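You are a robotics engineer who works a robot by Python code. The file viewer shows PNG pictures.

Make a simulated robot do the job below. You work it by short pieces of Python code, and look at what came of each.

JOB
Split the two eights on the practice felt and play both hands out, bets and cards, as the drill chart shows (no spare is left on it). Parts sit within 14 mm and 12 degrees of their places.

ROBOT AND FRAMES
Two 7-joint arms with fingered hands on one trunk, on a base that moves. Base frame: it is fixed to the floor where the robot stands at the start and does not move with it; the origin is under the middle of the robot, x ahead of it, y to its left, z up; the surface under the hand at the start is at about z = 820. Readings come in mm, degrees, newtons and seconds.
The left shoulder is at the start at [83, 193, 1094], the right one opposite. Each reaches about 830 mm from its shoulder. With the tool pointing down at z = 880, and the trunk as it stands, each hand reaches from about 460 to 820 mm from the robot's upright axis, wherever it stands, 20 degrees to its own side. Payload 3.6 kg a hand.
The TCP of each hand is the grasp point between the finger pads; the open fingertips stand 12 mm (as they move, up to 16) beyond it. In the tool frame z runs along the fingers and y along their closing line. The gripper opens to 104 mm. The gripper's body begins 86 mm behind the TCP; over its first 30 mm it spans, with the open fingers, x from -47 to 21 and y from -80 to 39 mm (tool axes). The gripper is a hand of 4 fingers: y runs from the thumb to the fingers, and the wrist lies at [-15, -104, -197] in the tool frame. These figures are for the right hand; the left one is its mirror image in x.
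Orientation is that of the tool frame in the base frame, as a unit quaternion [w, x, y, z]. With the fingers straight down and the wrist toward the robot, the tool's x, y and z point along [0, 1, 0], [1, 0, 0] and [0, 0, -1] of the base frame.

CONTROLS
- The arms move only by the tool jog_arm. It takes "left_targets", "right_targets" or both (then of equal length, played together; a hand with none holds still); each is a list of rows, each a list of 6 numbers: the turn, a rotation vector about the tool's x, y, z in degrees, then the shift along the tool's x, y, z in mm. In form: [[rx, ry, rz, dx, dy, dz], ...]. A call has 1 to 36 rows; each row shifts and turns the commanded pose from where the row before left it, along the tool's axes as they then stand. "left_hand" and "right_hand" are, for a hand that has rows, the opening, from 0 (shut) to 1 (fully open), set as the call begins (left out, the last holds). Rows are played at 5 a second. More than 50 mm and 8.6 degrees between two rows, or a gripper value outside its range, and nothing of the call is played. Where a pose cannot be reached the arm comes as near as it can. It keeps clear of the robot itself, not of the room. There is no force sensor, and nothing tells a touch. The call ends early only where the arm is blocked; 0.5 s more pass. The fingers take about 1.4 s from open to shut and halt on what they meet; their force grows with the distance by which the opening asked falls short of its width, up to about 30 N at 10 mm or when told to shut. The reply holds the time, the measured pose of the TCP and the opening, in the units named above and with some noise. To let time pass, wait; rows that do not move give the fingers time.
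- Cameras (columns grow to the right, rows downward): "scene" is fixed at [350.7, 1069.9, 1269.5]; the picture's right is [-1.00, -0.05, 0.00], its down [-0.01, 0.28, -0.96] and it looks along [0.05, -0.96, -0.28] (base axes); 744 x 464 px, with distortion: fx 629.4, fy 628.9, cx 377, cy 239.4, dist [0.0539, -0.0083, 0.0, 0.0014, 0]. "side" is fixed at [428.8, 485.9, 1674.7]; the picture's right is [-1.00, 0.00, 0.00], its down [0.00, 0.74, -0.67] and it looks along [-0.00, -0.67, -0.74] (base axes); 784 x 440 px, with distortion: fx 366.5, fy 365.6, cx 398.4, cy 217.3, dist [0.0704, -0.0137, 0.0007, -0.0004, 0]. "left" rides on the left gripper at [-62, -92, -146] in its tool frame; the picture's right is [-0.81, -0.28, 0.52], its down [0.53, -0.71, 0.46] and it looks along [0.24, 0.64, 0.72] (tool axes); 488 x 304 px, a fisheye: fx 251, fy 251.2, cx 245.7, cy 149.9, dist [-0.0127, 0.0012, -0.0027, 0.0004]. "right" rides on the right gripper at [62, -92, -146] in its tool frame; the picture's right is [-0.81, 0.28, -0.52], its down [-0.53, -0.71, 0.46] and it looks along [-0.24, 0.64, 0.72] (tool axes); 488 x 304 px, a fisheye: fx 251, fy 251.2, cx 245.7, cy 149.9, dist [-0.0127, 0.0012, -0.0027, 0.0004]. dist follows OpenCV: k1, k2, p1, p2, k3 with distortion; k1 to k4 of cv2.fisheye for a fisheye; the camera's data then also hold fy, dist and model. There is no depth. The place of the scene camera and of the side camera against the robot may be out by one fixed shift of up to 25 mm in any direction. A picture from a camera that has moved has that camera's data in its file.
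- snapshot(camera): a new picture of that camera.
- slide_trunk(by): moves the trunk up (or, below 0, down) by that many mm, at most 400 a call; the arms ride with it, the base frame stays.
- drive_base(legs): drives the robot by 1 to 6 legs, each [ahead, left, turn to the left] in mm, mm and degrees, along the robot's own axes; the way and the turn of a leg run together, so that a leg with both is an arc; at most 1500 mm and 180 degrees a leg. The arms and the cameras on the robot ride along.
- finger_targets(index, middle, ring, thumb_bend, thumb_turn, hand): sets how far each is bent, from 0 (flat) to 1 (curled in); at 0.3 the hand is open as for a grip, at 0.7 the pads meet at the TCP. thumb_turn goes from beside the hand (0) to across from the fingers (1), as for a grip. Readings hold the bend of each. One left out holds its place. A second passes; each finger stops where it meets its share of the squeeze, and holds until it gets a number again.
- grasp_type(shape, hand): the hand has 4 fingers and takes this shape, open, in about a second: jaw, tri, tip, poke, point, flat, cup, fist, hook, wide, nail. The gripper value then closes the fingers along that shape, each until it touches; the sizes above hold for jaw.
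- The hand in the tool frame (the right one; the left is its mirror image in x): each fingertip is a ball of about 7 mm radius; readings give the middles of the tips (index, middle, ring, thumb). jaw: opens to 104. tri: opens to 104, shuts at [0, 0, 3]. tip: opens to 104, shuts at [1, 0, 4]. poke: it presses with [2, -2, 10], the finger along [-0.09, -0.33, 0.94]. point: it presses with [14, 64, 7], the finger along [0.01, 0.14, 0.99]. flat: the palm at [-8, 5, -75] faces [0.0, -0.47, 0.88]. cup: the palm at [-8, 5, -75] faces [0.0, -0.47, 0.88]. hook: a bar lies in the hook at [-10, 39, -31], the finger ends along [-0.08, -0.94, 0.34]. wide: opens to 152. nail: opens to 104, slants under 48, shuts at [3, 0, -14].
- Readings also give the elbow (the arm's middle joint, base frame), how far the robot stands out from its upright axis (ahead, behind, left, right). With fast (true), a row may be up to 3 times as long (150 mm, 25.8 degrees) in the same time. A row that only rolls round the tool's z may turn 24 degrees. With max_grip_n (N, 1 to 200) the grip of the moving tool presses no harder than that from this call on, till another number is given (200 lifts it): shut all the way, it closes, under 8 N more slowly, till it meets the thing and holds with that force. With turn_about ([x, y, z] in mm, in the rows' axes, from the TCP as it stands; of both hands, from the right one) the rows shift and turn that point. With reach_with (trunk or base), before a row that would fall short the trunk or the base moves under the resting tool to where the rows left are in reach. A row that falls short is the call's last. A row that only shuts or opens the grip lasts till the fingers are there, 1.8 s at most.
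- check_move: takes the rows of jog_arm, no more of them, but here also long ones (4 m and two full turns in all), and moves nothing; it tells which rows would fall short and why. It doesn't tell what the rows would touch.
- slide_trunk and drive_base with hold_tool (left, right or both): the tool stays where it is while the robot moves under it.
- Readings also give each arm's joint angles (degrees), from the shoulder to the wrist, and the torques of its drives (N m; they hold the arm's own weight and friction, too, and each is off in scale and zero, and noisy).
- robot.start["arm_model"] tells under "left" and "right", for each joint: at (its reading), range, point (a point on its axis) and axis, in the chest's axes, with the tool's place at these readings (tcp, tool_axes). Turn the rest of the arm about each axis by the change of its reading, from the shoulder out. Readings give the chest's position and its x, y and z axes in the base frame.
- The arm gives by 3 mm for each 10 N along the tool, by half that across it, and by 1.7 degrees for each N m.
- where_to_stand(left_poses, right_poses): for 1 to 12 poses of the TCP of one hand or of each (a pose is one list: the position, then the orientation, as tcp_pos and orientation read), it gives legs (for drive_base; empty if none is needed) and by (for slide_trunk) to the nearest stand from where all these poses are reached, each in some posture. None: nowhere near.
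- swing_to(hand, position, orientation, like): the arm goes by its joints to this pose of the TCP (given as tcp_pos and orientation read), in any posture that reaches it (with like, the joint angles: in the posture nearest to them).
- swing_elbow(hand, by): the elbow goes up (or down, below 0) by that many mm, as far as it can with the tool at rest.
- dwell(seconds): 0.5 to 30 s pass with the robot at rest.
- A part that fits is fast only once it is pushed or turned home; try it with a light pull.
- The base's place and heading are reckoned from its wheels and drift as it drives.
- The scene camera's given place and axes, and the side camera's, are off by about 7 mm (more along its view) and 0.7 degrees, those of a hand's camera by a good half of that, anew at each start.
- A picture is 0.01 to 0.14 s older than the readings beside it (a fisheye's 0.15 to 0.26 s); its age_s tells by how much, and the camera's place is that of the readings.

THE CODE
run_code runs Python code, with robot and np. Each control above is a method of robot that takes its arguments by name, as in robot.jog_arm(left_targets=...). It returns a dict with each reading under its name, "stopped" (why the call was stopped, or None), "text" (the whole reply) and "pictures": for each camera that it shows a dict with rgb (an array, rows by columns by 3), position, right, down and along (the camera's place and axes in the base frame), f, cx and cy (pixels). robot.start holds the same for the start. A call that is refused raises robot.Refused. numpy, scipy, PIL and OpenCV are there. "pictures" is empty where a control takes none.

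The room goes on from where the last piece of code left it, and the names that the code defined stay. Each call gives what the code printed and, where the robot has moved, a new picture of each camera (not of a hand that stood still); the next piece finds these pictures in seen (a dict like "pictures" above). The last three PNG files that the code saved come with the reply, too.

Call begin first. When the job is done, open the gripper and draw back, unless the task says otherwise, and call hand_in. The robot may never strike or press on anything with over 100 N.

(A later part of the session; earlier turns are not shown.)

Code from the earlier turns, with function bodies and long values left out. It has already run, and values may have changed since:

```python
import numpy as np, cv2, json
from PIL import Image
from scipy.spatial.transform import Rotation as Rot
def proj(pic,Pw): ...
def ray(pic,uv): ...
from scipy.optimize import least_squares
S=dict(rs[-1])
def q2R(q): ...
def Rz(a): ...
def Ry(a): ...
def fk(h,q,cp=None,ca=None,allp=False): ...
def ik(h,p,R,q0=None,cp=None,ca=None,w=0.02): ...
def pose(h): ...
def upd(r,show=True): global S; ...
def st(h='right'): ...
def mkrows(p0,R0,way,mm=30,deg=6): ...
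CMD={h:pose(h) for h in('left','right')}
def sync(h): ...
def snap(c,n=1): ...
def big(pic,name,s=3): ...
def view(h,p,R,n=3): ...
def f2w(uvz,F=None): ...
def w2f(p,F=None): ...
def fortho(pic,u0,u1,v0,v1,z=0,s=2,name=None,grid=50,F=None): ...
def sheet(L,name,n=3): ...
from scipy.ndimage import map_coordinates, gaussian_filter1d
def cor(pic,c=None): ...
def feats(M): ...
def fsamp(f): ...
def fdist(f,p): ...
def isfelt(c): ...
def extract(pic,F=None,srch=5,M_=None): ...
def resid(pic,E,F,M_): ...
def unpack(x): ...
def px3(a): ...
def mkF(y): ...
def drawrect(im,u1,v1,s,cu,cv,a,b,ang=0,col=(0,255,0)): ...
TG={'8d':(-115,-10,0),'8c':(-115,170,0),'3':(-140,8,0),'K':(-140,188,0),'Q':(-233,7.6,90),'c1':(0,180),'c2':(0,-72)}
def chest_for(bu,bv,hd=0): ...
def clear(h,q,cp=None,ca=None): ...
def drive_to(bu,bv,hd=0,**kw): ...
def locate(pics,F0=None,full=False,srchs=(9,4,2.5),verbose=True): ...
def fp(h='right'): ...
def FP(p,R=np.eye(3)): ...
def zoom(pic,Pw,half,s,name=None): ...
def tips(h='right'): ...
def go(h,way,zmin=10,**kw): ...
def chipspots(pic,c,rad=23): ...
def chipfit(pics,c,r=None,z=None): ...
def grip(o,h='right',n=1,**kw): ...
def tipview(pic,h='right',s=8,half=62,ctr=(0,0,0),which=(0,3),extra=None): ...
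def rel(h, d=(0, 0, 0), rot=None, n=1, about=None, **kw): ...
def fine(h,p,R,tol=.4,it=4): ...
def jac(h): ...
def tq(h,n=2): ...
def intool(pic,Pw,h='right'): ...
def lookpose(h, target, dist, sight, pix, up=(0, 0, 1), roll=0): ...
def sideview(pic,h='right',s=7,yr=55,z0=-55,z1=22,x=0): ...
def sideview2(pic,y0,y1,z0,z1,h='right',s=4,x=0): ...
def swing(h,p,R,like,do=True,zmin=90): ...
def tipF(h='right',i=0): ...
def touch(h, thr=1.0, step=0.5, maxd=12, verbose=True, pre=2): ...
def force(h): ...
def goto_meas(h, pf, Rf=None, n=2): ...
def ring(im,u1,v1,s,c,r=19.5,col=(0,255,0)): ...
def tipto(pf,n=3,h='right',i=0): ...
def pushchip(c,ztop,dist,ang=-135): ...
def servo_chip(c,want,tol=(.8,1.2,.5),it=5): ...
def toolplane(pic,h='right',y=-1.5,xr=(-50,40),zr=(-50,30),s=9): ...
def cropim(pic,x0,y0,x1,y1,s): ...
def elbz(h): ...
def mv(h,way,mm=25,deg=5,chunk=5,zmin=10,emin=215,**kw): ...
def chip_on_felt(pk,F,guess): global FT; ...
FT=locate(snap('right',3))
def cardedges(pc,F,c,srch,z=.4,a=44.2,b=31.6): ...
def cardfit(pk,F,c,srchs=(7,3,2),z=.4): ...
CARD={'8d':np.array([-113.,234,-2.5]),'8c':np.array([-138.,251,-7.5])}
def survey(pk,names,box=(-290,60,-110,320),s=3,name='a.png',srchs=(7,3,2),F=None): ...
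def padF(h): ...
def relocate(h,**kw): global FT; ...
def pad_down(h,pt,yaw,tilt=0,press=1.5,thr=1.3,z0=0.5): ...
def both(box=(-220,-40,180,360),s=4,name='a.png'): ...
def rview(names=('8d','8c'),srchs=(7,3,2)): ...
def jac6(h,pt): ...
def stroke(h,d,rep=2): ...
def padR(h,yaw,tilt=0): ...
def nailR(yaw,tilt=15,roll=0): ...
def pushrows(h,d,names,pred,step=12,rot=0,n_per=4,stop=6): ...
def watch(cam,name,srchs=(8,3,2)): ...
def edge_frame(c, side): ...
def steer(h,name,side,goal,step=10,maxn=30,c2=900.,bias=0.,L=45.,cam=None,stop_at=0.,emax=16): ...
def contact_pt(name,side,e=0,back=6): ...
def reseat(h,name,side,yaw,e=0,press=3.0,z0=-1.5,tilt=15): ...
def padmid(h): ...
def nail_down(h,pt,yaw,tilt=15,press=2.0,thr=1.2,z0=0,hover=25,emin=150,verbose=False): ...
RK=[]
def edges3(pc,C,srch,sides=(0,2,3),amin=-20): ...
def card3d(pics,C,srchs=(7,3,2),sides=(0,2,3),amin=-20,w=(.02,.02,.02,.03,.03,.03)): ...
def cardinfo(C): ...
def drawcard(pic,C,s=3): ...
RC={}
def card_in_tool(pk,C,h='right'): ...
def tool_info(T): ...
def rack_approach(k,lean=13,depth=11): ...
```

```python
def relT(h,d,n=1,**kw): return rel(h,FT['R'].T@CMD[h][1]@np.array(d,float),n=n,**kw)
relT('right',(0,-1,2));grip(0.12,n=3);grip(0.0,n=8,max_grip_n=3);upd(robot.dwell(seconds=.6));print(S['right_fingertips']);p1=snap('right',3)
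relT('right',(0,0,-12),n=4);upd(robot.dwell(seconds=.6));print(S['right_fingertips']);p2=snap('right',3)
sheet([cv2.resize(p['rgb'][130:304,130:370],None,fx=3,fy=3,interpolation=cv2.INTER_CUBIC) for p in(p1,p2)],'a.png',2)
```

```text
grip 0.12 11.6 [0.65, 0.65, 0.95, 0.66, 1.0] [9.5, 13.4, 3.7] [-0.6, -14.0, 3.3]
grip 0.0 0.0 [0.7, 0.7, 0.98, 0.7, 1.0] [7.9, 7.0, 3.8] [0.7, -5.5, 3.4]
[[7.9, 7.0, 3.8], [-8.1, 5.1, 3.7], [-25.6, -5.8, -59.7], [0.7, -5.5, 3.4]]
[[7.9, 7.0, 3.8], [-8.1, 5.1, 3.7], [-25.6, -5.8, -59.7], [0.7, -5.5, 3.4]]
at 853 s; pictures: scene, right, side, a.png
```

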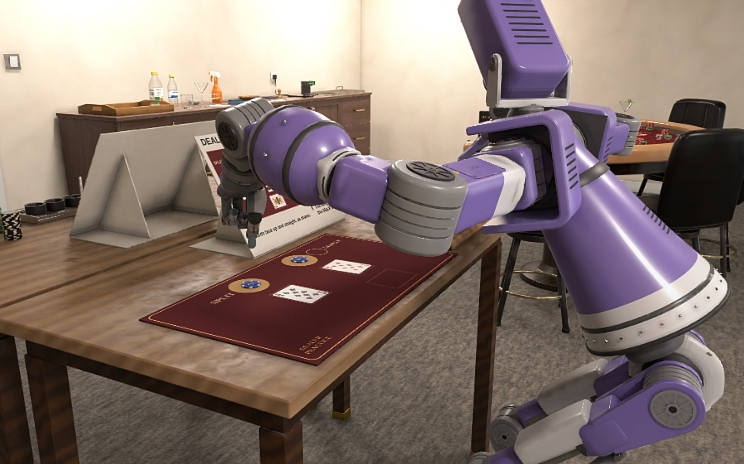

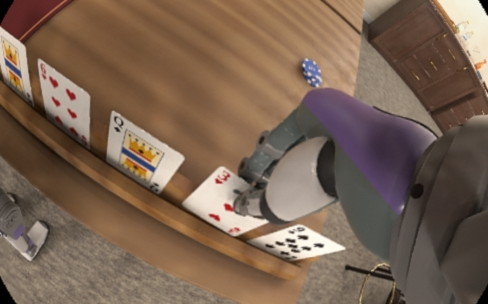

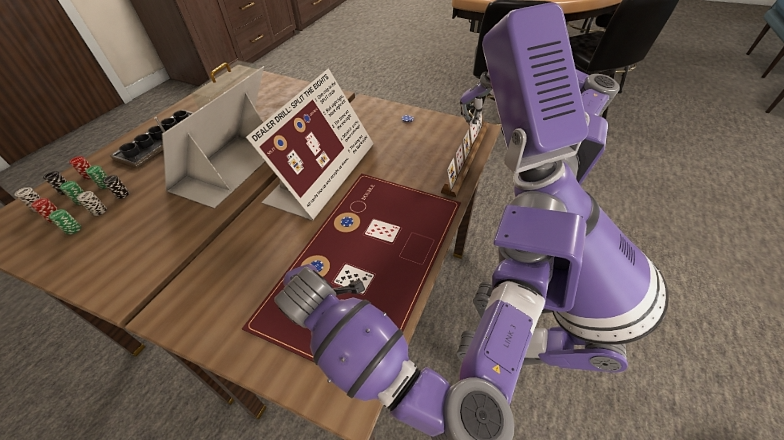

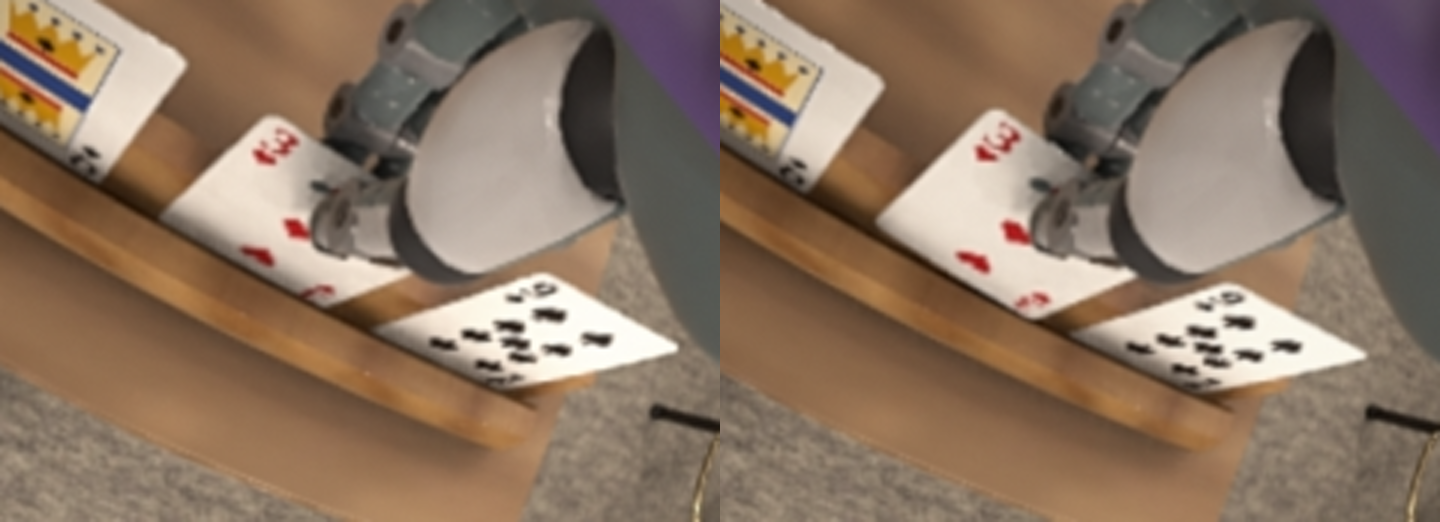

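```python
relT('right',(0,0,-28),n=6);rel('right',(5,0,25),n=3)
mv('right',[FP((-130,-530,150),Ry(13))],mm=15)
mv('right',[FP((-110,-200,150),Ry(13))],mm=20);upd(robot.dwell(seconds=.6));pk=snap('right',4)
def held(pk,T0=None,h='right',**kw):
    Sx=pk['S'];R=q2R(Sx[h+'_orientation']);p=np.array(Sx[h+'_tcp_pos'])
    T0=T0 or dict(o=np.array([0,0,33.]),R=np.array([[0,0,-1.],[1,0,0],[0,-1,0]]).T)
    C,n,e=card3d([pk],dict(o=p+R@T0['o'],R=R@T0['R']),sides=(0,1,2,3),amin=-50,**kw);T=card_in_tool(pk,C);print(tool_info(T),n,e);return C,T
C,T3=held(pk,srchs=(9,4,2));Image.fromarray(drawcard(pk,C)).save('a.png');print(S['right_fingertips'])
```

```text
right err [ 2.7 -0.1  0.6] [-0.  -0.1 -0. ] q [127.2, 87.4, -76.6, 95.5, 88.6, -83.6, 7.8] elb [-459. -551.  280.]
right err [ 2.9 -0.6  0.9] [-0.2 -0.   0. ] q [129.5, 51.0, -79.7, 120.3, 79.0, -92.5, 67.6] elb [-287. -470.  305.]
('top mid', array([  0.7,  -1.9, -12.6]), 'bottom mid', array([ 0.5, -6.2, 75.7]), 'left dir', array([0.998, 0.059, 0.005])) [[8, 26, 40, 29]] 0.04
[[7.9, 7.0, 3.8], [-8.1, 5.1, 3.7], [-25.6, -5.8, -59.7], [0.7, -5.5, 3.4]]
at 864 s; pictures: scene, right, side, a.png
```

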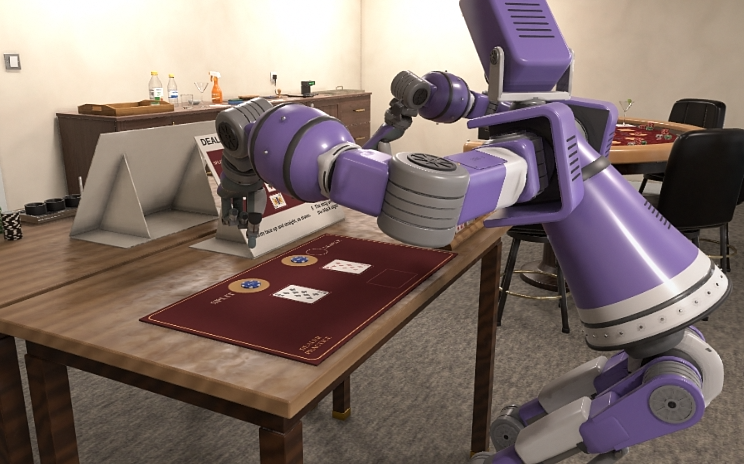

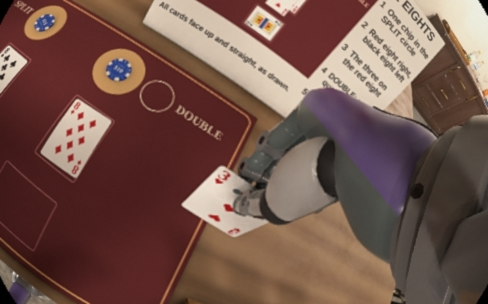

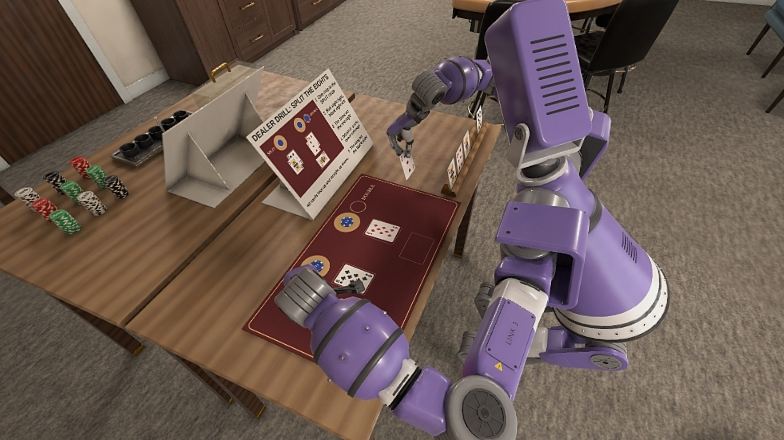

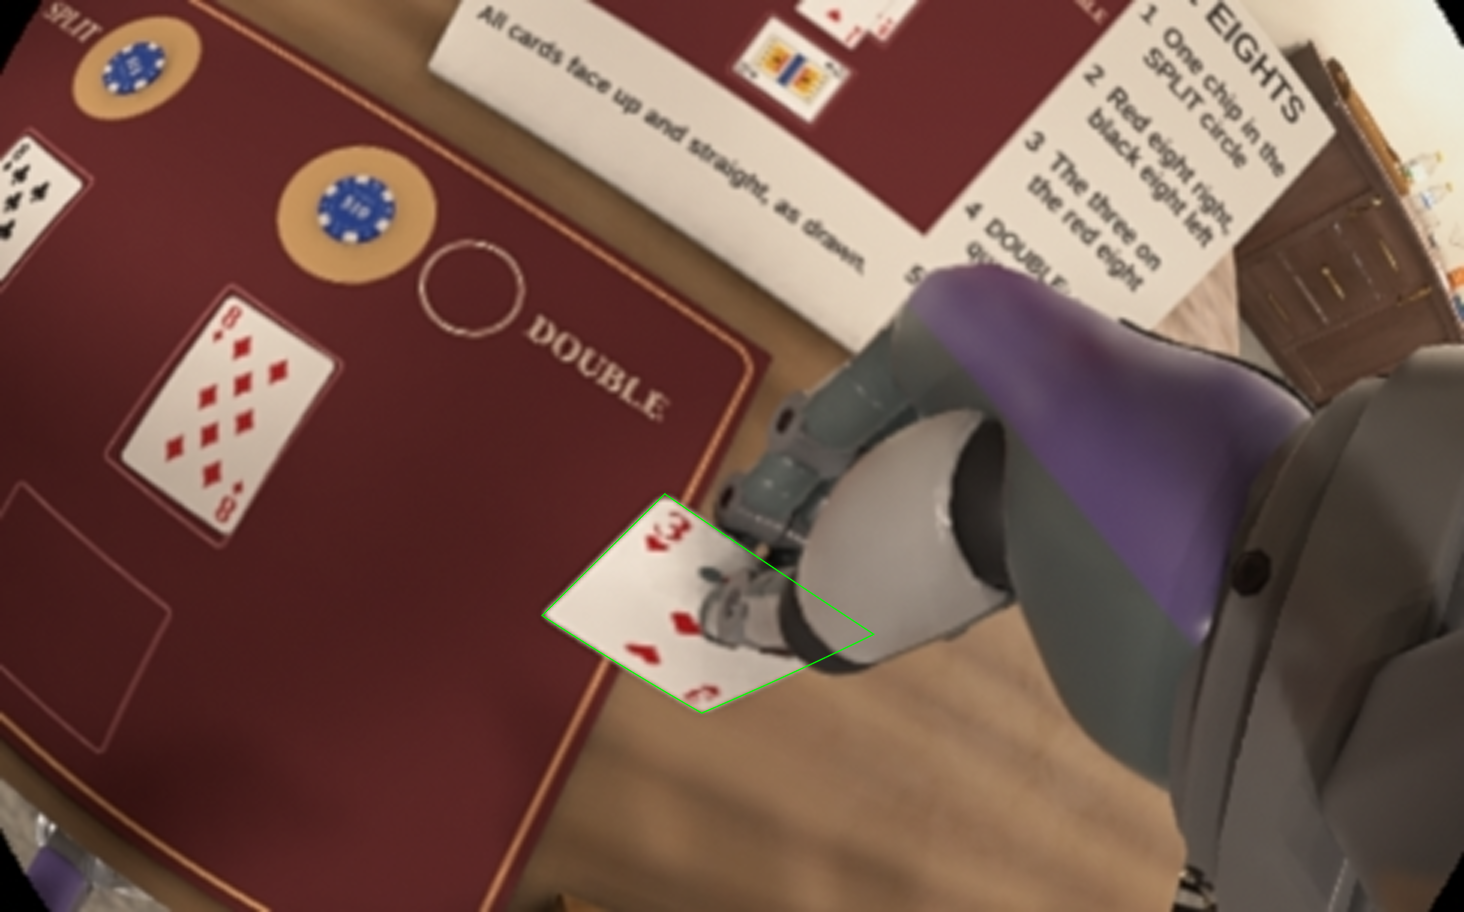

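```python
def lay_pose(T,goal,alpha,lift=0):
    # card with its bottom edge on the felt where it belongs, top raised by alpha
    Rf=Rz(goal[2])@Ry(-alpha);b=np.r_[np.array(goal[:2])-44.2*Rz(goal[2])[:2,0],lift+.3]
    Rc=FT['R']@Rf;oc=f2w(b)+44.2*Rc[:,0];R=Rc@T['R'].T;return oc-R@T['o'],R
HP=dict(nail=(8,12,12),nail2=(-8,12,12),dip=(8,21,-11),pip=(8,31,-38),ringpip=(-25,37,-27),ringpip2=(-25,33,-22),mcp=(-10,41,-86),cam=(62,-92,-146),wrist=(-15,-104,-197))
def show_clear(p,R): print({k:w2f(p+R@np.array(v)).round().tolist() for k,v in HP.items()})
G3=(-139.5,6.8,0.5)
for al in(35,30,25):
    p,R=lay_pose(T3,G3,al);q,e=ik('right',p,R);print(al,w2f(p).round(1),q,e,clear('right',q));show_clear(p,R)
    p,R=lay_pose(T3,G3,al,60);print(robot.check_move(right_targets=mkrows(*CMD['right'],[(p,R),lay_pose(T3,G3,al)],45,8))['text'][:200])
```

```text
35 [-120.1    6.5   41.8] [114.5   6.7 -82.2  68.9  94.3 -98.7  59.8] 0.0 (array([-192., -253.,  233.]), array([-27., -15., 245.]))
{'nail': [-123.0, 15.0, 25.0], 'nail2': [-122.0, -1.0, 25.0], 'dip': [-99.0, 16.0, 32.0], 'pip': [-71.0, 16.0, 41.0], 'ringpip': [-75.0, -16.0, 28.0], 'ringpip2': [-82.0, -16.0, 28.0], 'mcp': [-27.0, -1.0, 62.0], 'cam': [-64.0, 63.0, 207.0], 'wrist': [-27.0, -15.0, 244.0]}
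every row is in reach
right fingertips at the last pose, as now bent (base frame): [[469.0, -188.0, 861.0], [462.0, -202.0, 861.0], [496.0, -236.0, 908.0], [459.0, -193.0, 871.0]]
30 [-116.7    6.5   36.1] [ 113.     3.7  -81.3   60.6   95.7 -101.6   55.2] 0.0 (array([-193., -236.,  225.]), array([ -7., -15., 230.]))
{'nail': [-121.0, 15.0, 20.0], 'nail2': [-120.0, -1.0, 19.0], 'dip': [-96.0, 16.0, 25.0], 'pip': [-68.0, 17.0, 31.0], 'ringpip': [-73.0, -16.0, 18.0], 'ringpip2': [-79.0, -16.0, 19.0], 'mcp': [-22.0, -1.0, 48.0], 'cam': [-46.0, 63.0, 196.0], 'wrist': [-7.0, -15.0, 229.0]}
every row is in reach
right fingertips at the last pose, as now bent (base frame): [[471.0, -189.0, 856.0], [465.0, -203.0, 856.0], [502.0, -239.0, 899.0], [463.0, -195.0, 866.0]]
25 [-113.9    6.5   30.1] [ 1.116e+02 -1.000e-01 -8.010e+01  5.100e+01  9.620e+01 -1.049e+02
  5.010e+01] 0.0 (array([-196., -216.,  218.]), array([ 12., -14., 214.]))
{'nail': [-119.0, 15.0, 14.0], 'nail2': [-119.0, -1.0, 13.0], 'dip': [-95.0, 16.0, 17.0], 'pip': [-66.0, 17.0, 21.0], 'ringpip': [-72.0, -16.0, 9.0], 'ringpip2': [-78.0, -16.0, 10.0], 'mcp': [-18.0, -1.0, 33.0], 'cam': [-29.0, 63.0, 183.0], 'wrist': [12.0, -15.0, 213.0]}
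every row is in reach
right fingertips at the last pose, as now bent (base frame): [[473.0, -189.0, 850.0], [467.0, -204.0, 850.0], [507.0, -241.0, 888.0], [466.0, -196.0, 860.0]]
at 864 s; pictures: scene, side
```

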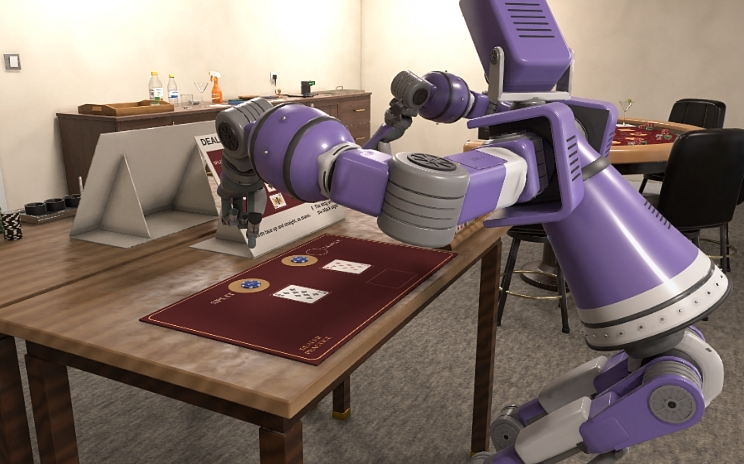

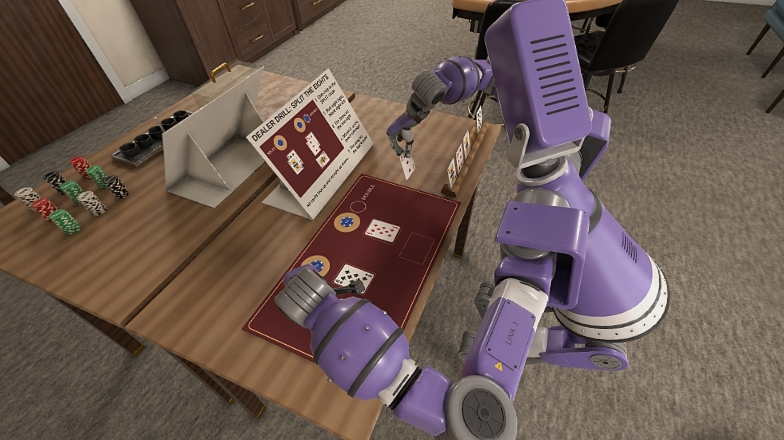

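```python
mv('left',FP((-120,250,130),Rz(-40)),emin=150)
mv('right',lay_pose(T3,G3,35,50),mm=15,deg=4,emin=205)
pk=relocate('right');C,T3=held(pk,T3,srchs=(6,3,2))
def goto_pose(h,p,R,n=4):
    pm,Rm=pose(h);rel(h,FT['R'].T@(p-pm),FT['R'].T@R@Rm.T@FT['R'],n=n)
goto_pose('right',*lay_pose(T3,G3,35,15),n=6);pk=relocate('right');C,T3=held(pk,T3,srchs=(4,2))
def corners(C): return w2f(f2w(np.array([(44.2,31.6),(44.2,-31.6),(-44.2,-31.6),(-44.2,31.6)]),C)).round(1).tolist()
print(corners(C))
goto_pose('right',*lay_pose(T3,G3,35,3),n=6);pk=relocate('right');C,T3=held(pk,T3,srchs=(4,2));print(corners(C),elbz('right'))
sheet([drawcard(pk,C,2),cv2.resize(snap('left',3)['rgb'],None,fx=2,fy=2,interpolation=cv2.INTER_CUBIC)],'a.png',1)
```

```text
left err [ 4.4 -0.5 -0.7] [-0.2  0.1 -0.2] q [107.2, 85.5, -63.9, 115.9, 99.9, -63.4, -10.3] elb [-448.  451.  273.]
right err [-2.3  0.4  2.9] [-0.1 -0.1  0.3] q [121.7, 7.2, -83.0, 70.2, 101.1, -100.8, 61.7] elb [-187. -256.  270.]
locate: shift [ 0.21  0.31  0.58 -0.07  0.    0.  ] n [165] med 0.11
('top mid', array([  0.7,   0.7, -13.6]), 'bottom mid', array([ 0.2, -3.6, 74.7]), 'left dir', array([0.998, 0.064, 0.009])) [[6, 28, 40, 29]] 0.04
locate: shift [ 0.33 -1.21 -0.04 -0.07  0.    0.  ] n [163] med 0.11
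('top mid', array([  0.5,   0.6, -14. ]), 'bottom mid', array([ 0.1, -3.9, 74.3]), 'left dir', array([0.998, 0.064, 0.007])) [[6, 27, 40, 29]] 0.05
[[-110.8, 40.3, 66.3], [-110.0, -22.9, 66.0], [-182.5, -23.5, 15.3], [-183.2, 39.7, 15.6]]
locate: shift [-0.63  0.83 -0.2  -0.03  0.    0.  ] n [156] med 0.11
('top mid', array([  1.1,   0.6, -13.3]), 'bottom mid', array([ 0.7, -3.9, 75. ]), 'left dir', array([0.998, 0.065, 0.007])) [[7, 26, 40, 29]] 0.04
[[-110.4, 38.8, 55.3], [-110.2, -24.4, 55.4], [-183.0, -24.7, 5.2], [-183.2, 38.5, 5.1]] 243.94631260593252
at 874 s; pictures: scene, right, left, side, a.png
```

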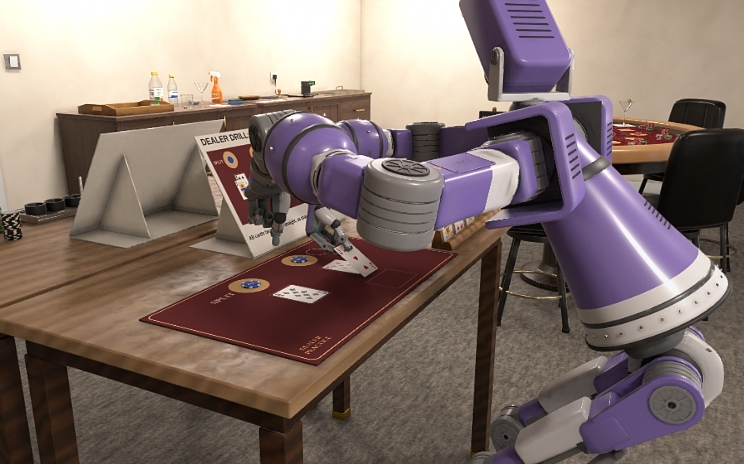

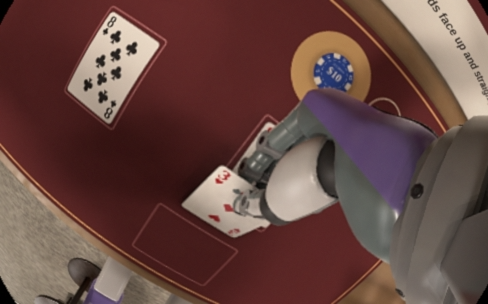

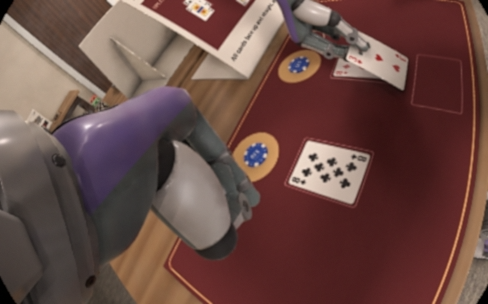

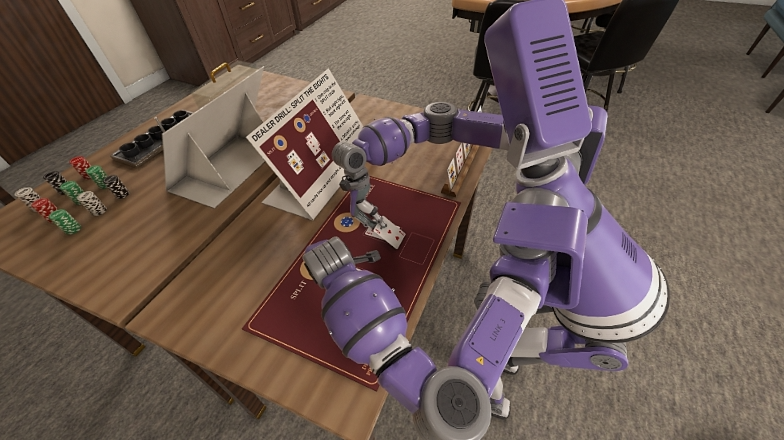

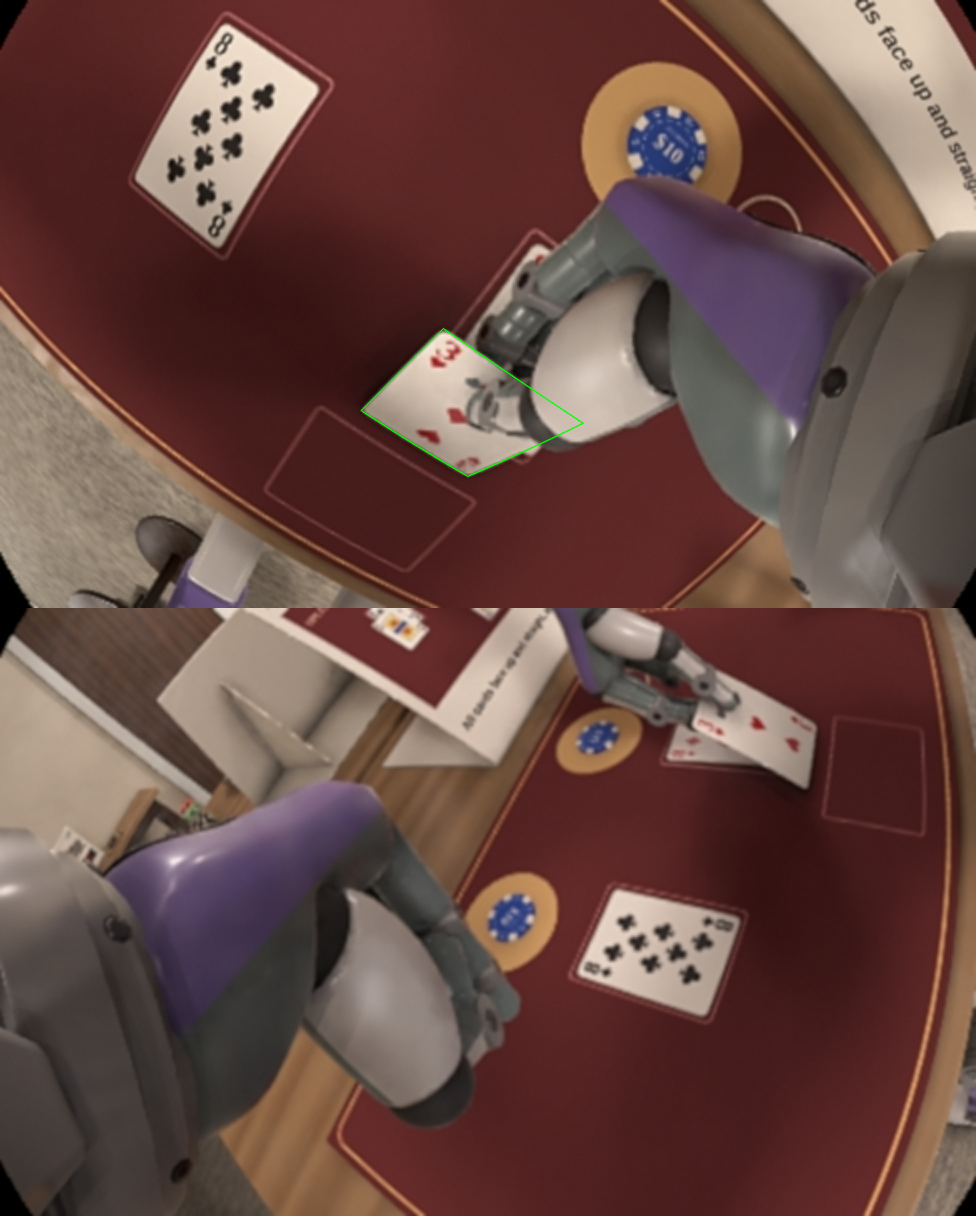

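```python
def arc(a0,a1,yaw,r=71.3,n=5,h='right'):
    d=Rz(yaw)[:,0];al=np.radians(np.linspace(a0,a1,n+1));pts=np.outer(r*np.cos(al),d)+np.outer(r*np.sin(al),[0,0,1])
    p,R=CMD[h];way=[(p+FT['R']@(x-pts[0]),R) for x in pts[1:]];r_=upd(robot.jog_arm(**{h+'_targets':mkrows(p,R,way,2.5,8)}));CMD[h]=way[-1]
rel('right',(0,0,-5),n=3);arc(35,26,0.5)
pk=relocate('right');C,T3=held(pk,T3,srchs=(9,4,2));print(corners(C));show_clear(*pose('right'))
arc(26,19,0.5)
pk=relocate('right');C,T3=held(pk,T3,srchs=(9,4,2));print(corners(C),elbz('right'));show_clear(*pose('right'))
def views(pt,name='a.png'):
    ims=[zoom(snap('right',3),f2w(pt),80,4)[0],zoom(snap('left',3),f2w(pt),64,5)[0]]
    if name: sheet(ims,name,2)
    return ims
views((-125,5,10));
```

```text
locate: shift [ 0.25 -0.74  0.28  0.    0.    0.  ] n [147] med 0.1
code83:17: RuntimeWarning: invalid value encountered in scalar divide
  w=np.clip(dd[i:j+1]-.3*dd[k],0,None);tt=(w*t[i:j+1]).sum()/w.sum()
Traceback (most recent call last):
  File "code89", line 6, in <module>
    pk=relocate('right');C,T3=held(pk,T3,srchs=(9,4,2));print(corners(C));show_clear(*pose('right'))
                              ~~~~^^^^^^^^^^^^^^^^^^^^^
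  File "code86", line 8, in held
    C,n,e=card3d([pk],dict(o=p+R@T0['o'],R=R@T0['R']),sides=(0,1,2,3),amin=-50,**kw);T=card_in_tool(pk,C);print(tool_info(T),n,e);return C,T
          ~~~~~~^^^^^^^^^^^^^^^^^^^^^^^^^^^^^^^^^^^^^^^^^^^^^^^^^^^^^^^^^^^^^^^^^^^^
  File "code83", line 33, in card3d
    r=least_squares(fun,np.zeros(6),loss='cauchy',f_scale=.4);C=mk(r.x)
ValueError: Residuals are not finite in the initial point.
at 877 s; pictures: scene, right, side
```

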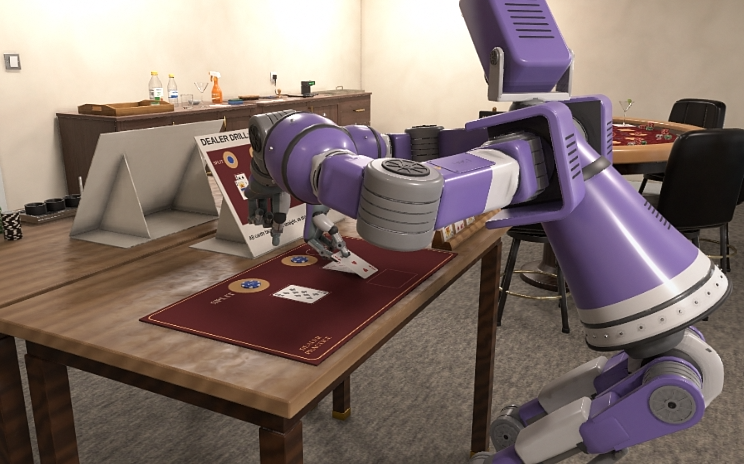

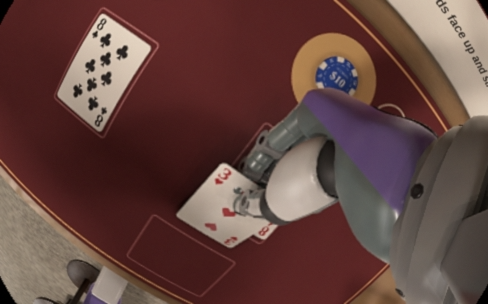

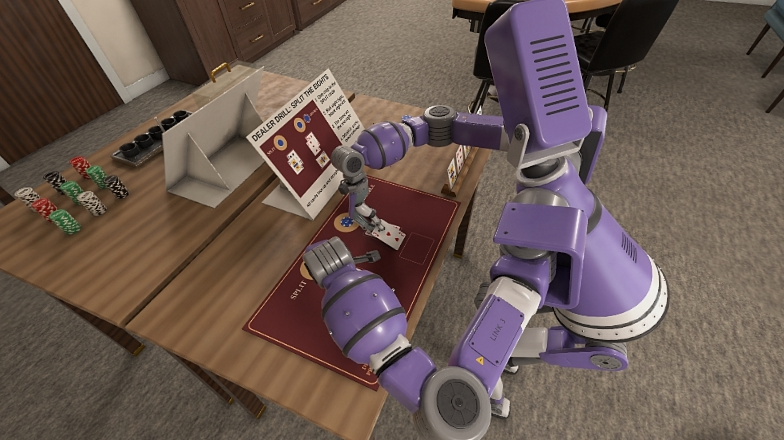

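```python
_e3=edges3
def edges3(*a,**k):
    with np.errstate(all='ignore'): E=_e3(*a,**k)
    return E[np.isfinite(E).all(1)]
def leaning(pk,goal,alpha):
    Rc=FT['R']@Rz(goal[2])@Ry(-alpha);b=np.r_[np.array(goal[:2])-44.2*Rz(goal[2])[:2,0],.3]
    C,n,e=card3d([pk],dict(o=f2w(b)+44.2*Rc[:,0],R=Rc),sides=(0,1,2,3),amin=-50,srchs=(6,3,2));print(corners(C),n,e);return C
C=leaning(pk,G3,26);show_clear(*pose('right'))
arc(26,19,0.5)
pk=relocate('right');C=leaning(pk,G3,19);print(elbz('right'));show_clear(*pose('right'))
def views(pt,name='a.png'):
    ims=[zoom(snap('right',3),f2w(pt),80,4)[0],zoom(snap('left',3),f2w(pt),64,5)[0]]
    if name: sheet(ims,name,2)
    return ims
views((-125,5,10));
```

```text
[[-103.8, 39.3, 38.1], [-103.4, -23.9, 38.0], [-183.9, -24.3, 1.5], [-184.2, 38.9, 1.5]] [[9, 26, 40, 26]] 0.05
{'nail': [-118.0, 17.0, 16.0], 'nail2': [-118.0, 1.0, 15.0], 'dip': [-95.0, 18.0, 23.0], 'pip': [-67.0, 18.0, 31.0], 'ringpip': [-71.0, -14.0, 18.0], 'ringpip2': [-77.0, -15.0, 18.0], 'mcp': [-22.0, 1.0, 51.0], 'cam': [-58.0, 64.0, 197.0], 'wrist': [-22.0, -14.0, 233.0]}
locate: shift [ 0.54 -0.62  0.2   0.03  0.    0.  ] n [132] med 0.1
[[-99.3, 39.9, 26.0], [-99.0, -23.3, 25.9], [-184.0, -23.7, 1.5], [-184.3, 39.5, 1.6]] [[7, 28, 40, 20]] 0.04
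231.7699570750893
{'nail': [-115.0, 17.0, 5.0], 'nail2': [-114.0, 1.0, 4.0], 'dip': [-91.0, 18.0, 12.0], 'pip': [-64.0, 18.0, 20.0], 'ringpip': [-68.0, -14.0, 7.0], 'ringpip2': [-74.0, -15.0, 7.0], 'mcp': [-19.0, 1.0, 41.0], 'cam': [-55.0, 64.0, 186.0], 'wrist': [-18.0, -14.0, 223.0]}
at 879 s; pictures: scene, right, side, a.png
```

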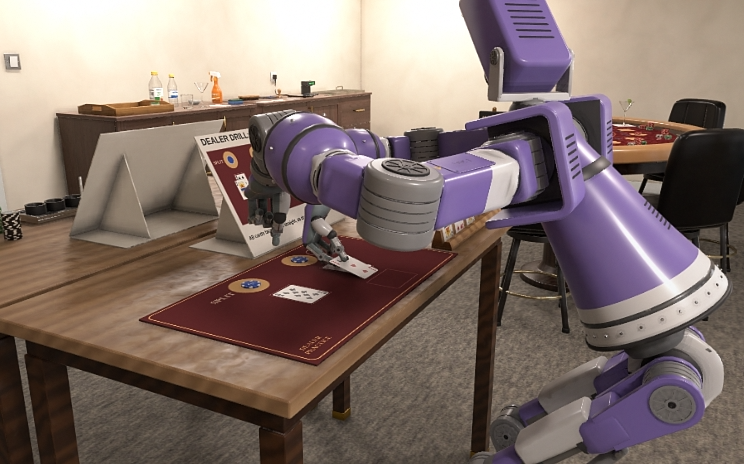

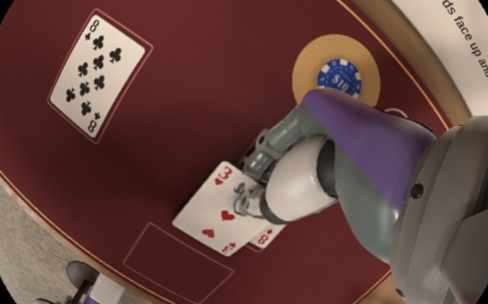

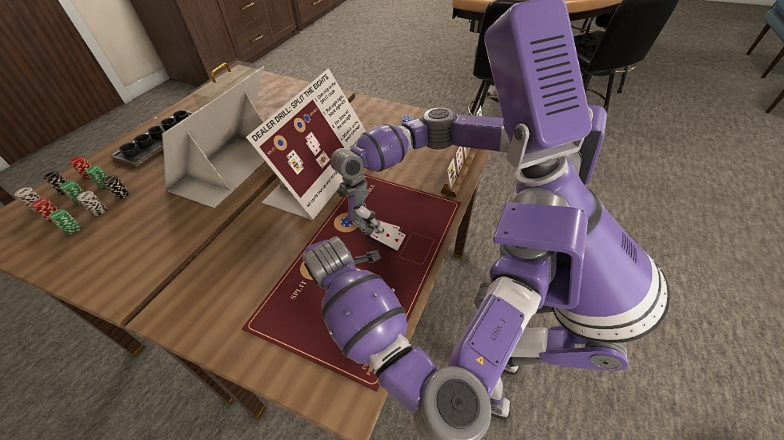

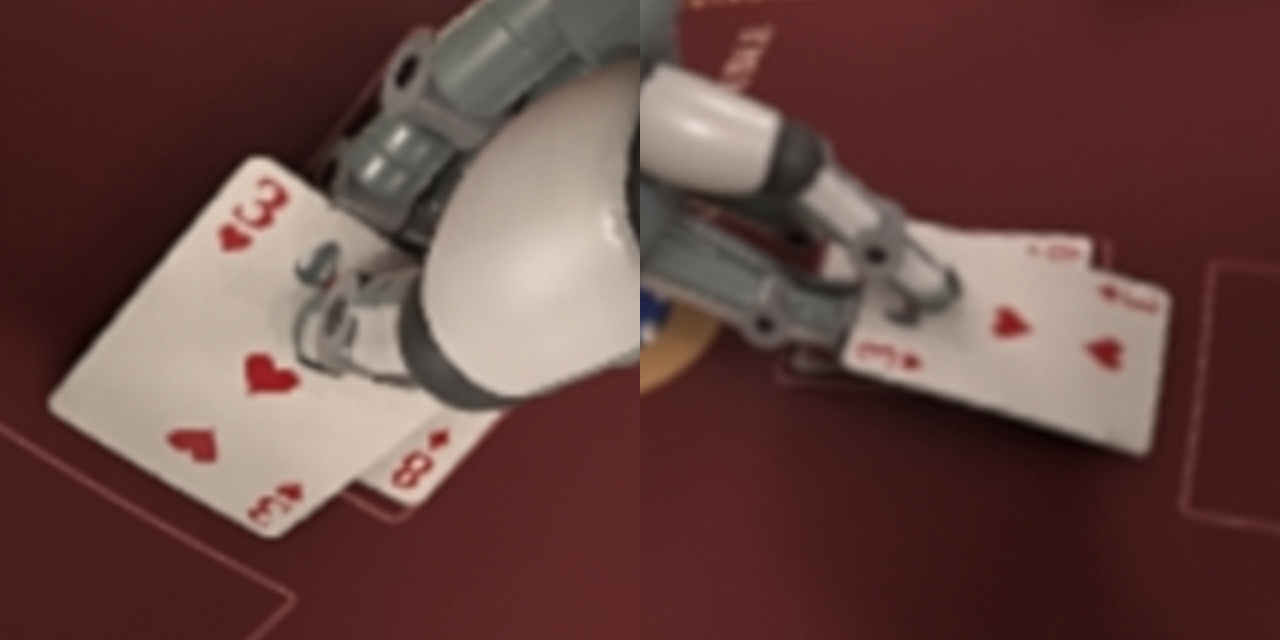

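```python
upd(robot.finger_targets(hand='right',thumb_bend=0.58));upd(robot.dwell(seconds=1.5));print(S['right_fingertips'],S['right_bend'])
pk=snap('right',3);C=leaning(pk,G3,16);i1=views((-125,5,10),None)
rel('right',(14,0,0),n=8);upd(robot.dwell(seconds=.5));pk=snap('right',3);C=leaning(pk,G3,13);show_clear(*pose('right'));i2=views((-125,5,10),None)
sheet(i1+i2,'a.png',2)
```

```text
[[9.7, 6.9, 3.9], [-7.7, 5.5, 5.5], [-25.6, -5.8, -59.7], [-2.7, -23.2, 3.1]] [0.7, 0.7, 0.98, 0.58, 1.0]
[[-101.8, 39.3, 26.5], [-102.5, -23.9, 26.5], [-187.3, -22.9, 1.3], [-186.5, 40.3, 1.3]] [[12, 28, 40, 17]] 0.04
[[-103.9, 34.5, 13.8], [-108.4, -28.6, 15.4], [-195.2, -22.8, -0.6], [-190.7, 40.2, -2.2]] [[7, 0, 40, 24]] 0.07
{'nail': [-101.0, 16.0, 7.0], 'nail2': [-100.0, -0.0, 6.0], 'dip': [-77.0, 16.0, 14.0], 'pip': [-50.0, 17.0, 23.0], 'ringpip': [-54.0, -16.0, 10.0], 'ringpip2': [-60.0, -16.0, 10.0], 'mcp': [-5.0, -1.0, 43.0], 'cam': [-41.0, 62.0, 189.0], 'wrist': [-5.0, -16.0, 225.0]}
at 884 s; pictures: scene, right, side, a.png
```

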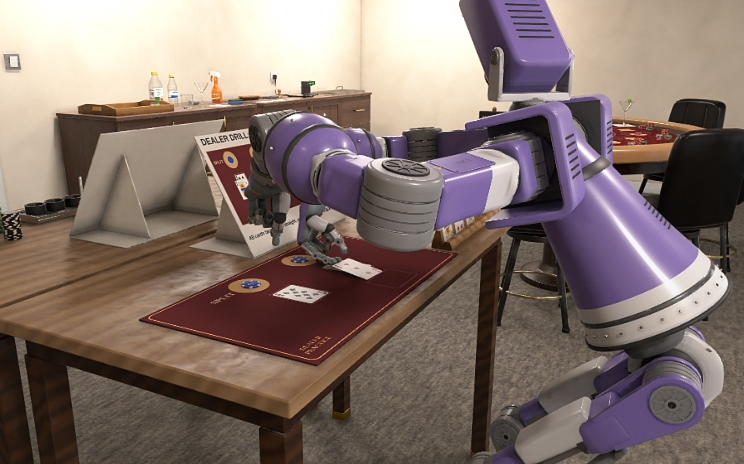

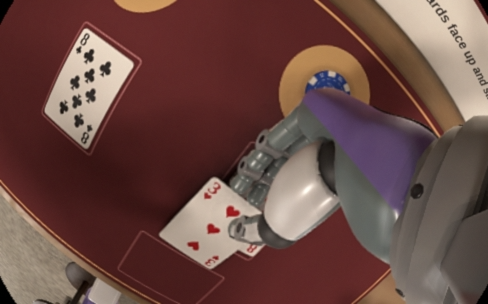

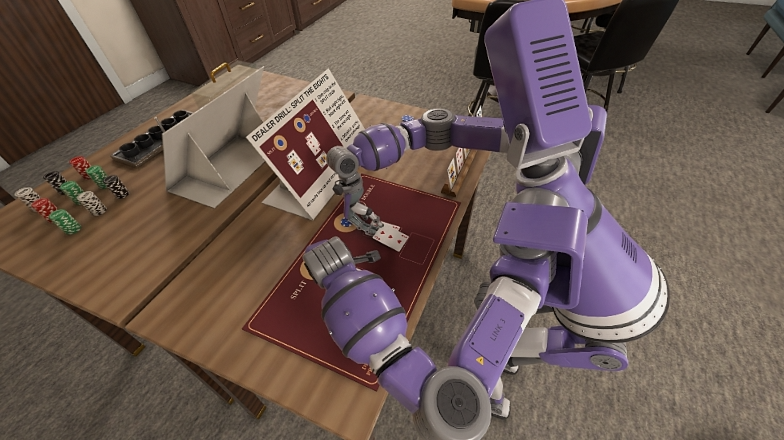

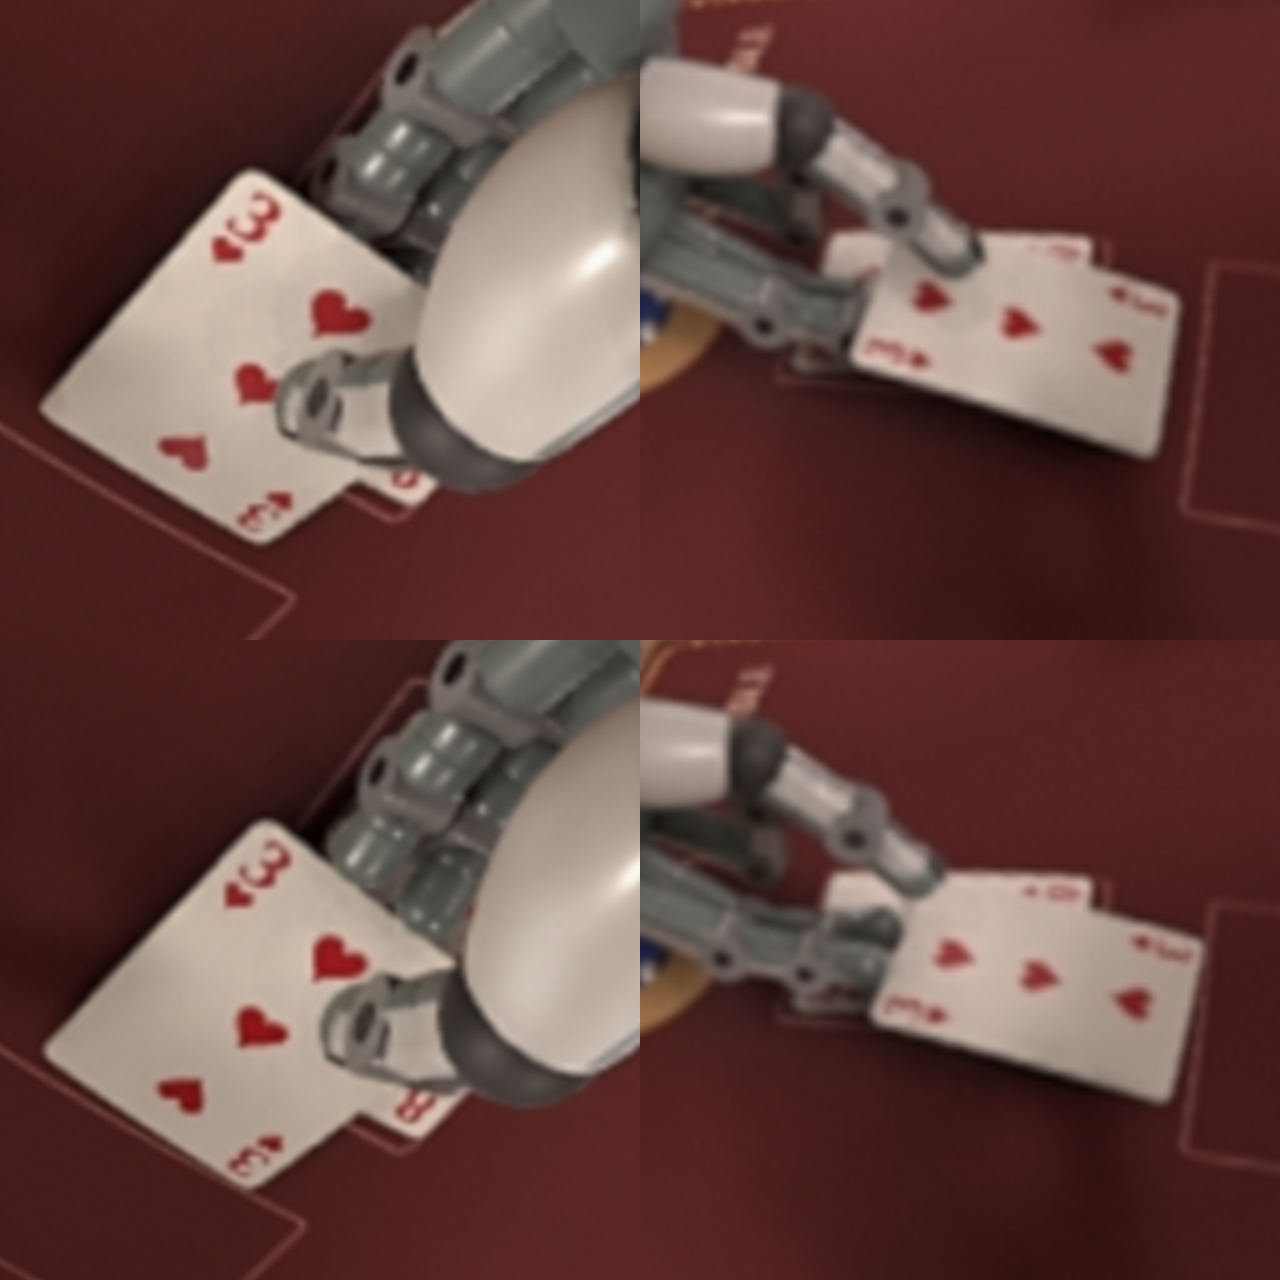

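```python
rel('right',(12,0,0),n=3);rel('right',(0,0,50),n=4)
mv('right',FP((-100,-150,150),Rz(25)),emin=205)
CARD['3']=np.array([-149.,6,-4]);pk=relocate('right');survey(pk,['8d','3'],box=(-240,40,-100,120),s=4,srchs=(9,4,2));
```

```text
right err [-1.5  0.9  1.1] [-0.3 -0.3  0. ] q [125.4, 52.0, -76.0, 126.7, 71.9, -77.7, 50.8] elb [-289. -471.  285.]
locate: shift [ 0.21  0.99 -0.77 -0.   -0.   -0.  ] n [209] med 0.1
locate: shift [-0.07 -0.    0.12 -0.05 -0.12 -0.11] n [210] med 0.09
8d [-114.1  -12.9    2.6] [28, 9, 14, 40] off target [ 0.9 -2.9  2.6]
3 [-149.9    6.    -4.3] [6, 28, 40, 17] off target [-9.9 -2.  -4.3]
at 890 s; pictures: scene, right, side, a.png
```

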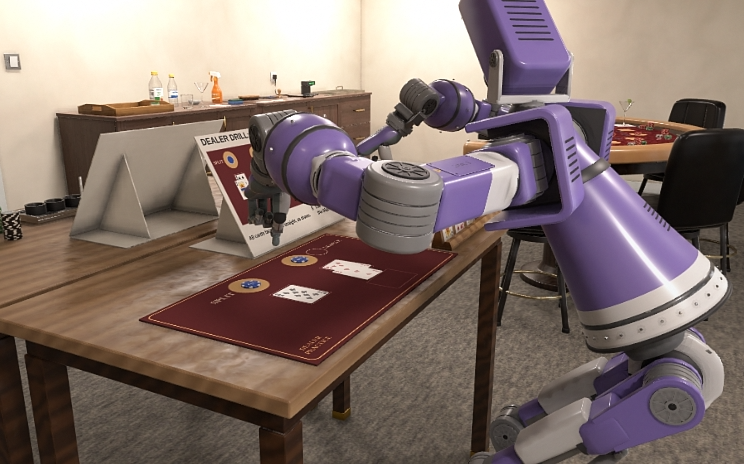

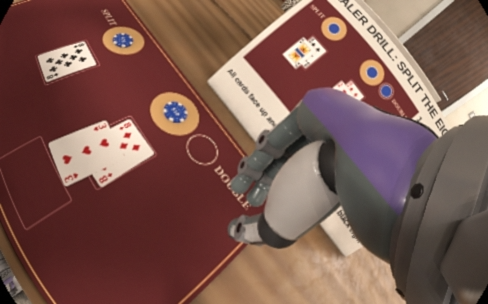

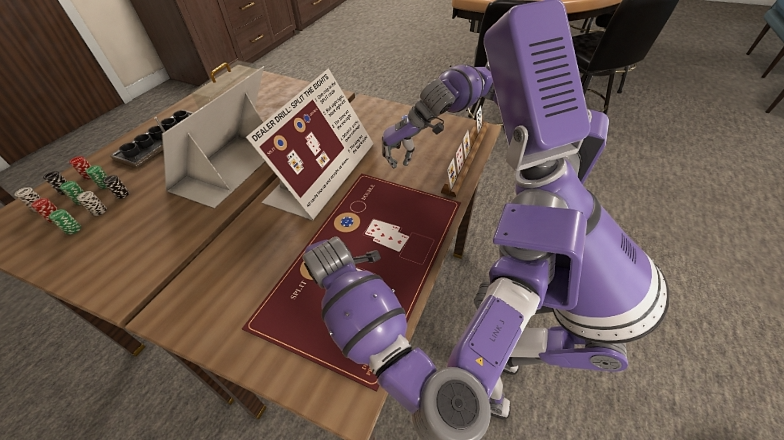

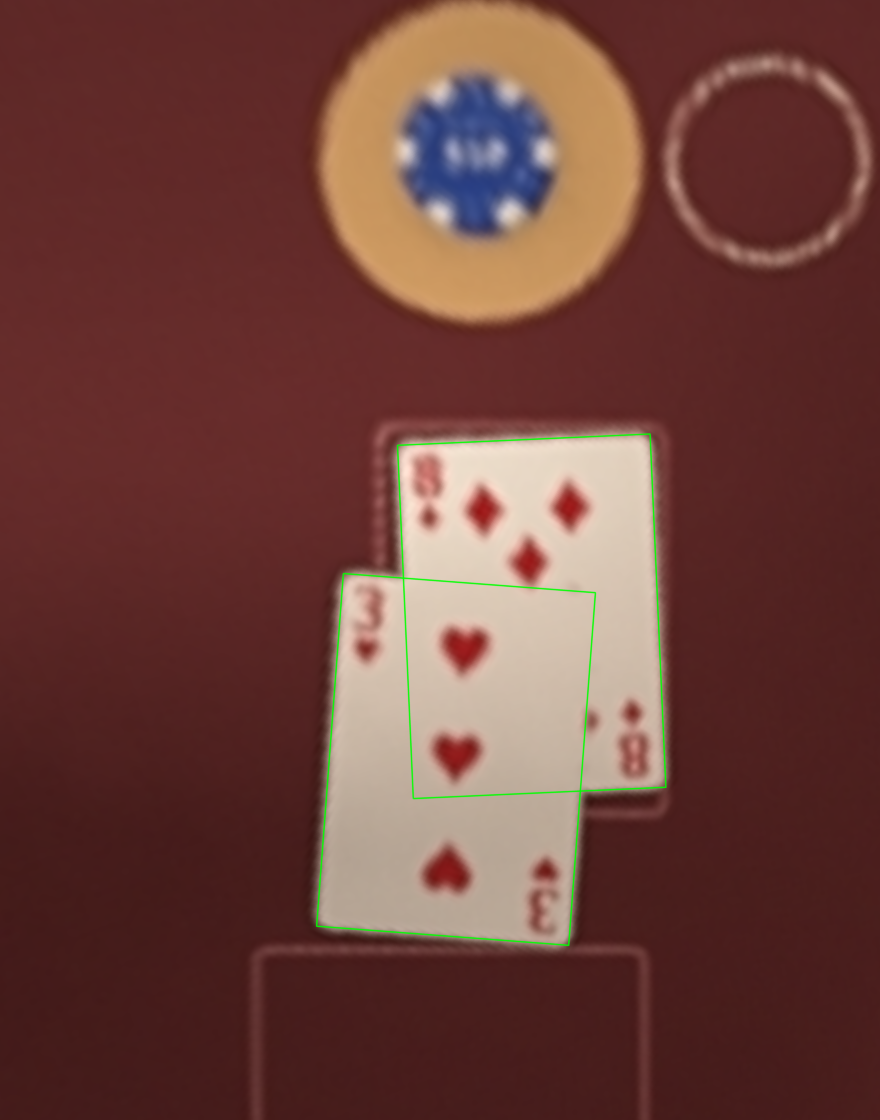

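```python
import inspect
print(TG); print(CARD); print(FT)
print(fp('left') if True else '', fp('right'))
```

```text
{'8d': (-115, -10, 0), '8c': (-115, 170, 0), '3': (-140, 8, 0), 'K': (-140, 188, 0), 'Q': (-233, 7.6, 90), 'c1': (0, 180), 'c2': (0, -72)}
{'8d': array([-114.06789283,  -12.9239762 ,    2.5634561 ]), '8c': array([-115.69017941,  170.32324064,   -0.4895478 ]), '3': array([-149.86171821,    5.9867525 ,   -4.33900395])}
{'o': array([ 572.73210394, -252.01489116,  823.6718161 ]), 'R': array([[ 9.13227491e-01,  4.07450057e-01,  1.83173356e-05],
       [-4.07449997e-01,  9.13227330e-01,  5.86049032e-04],
       [ 2.22057820e-04, -5.42659485e-04,  9.99999828e-01]])}
(array([-117.17377685,  251.74089494,  129.29083506]), array([[ 6.43825437e-01,  7.65172179e-01,  5.86343641e-04],
       [ 7.65168083e-01, -6.43819037e-01, -3.85396705e-03],
       [-2.57144917e-03,  2.92993346e-03, -9.99992402e-01]])) (array([-101.97033028, -150.47923127,  151.56919428]), array([[-0.42286795,  0.90616747,  0.00657411],
       [ 0.90616785,  0.42289808, -0.00412914],
       [-0.00652187,  0.00421116, -0.99996987]]))
at 890 s; pictures: none, as the robot has not moved
```

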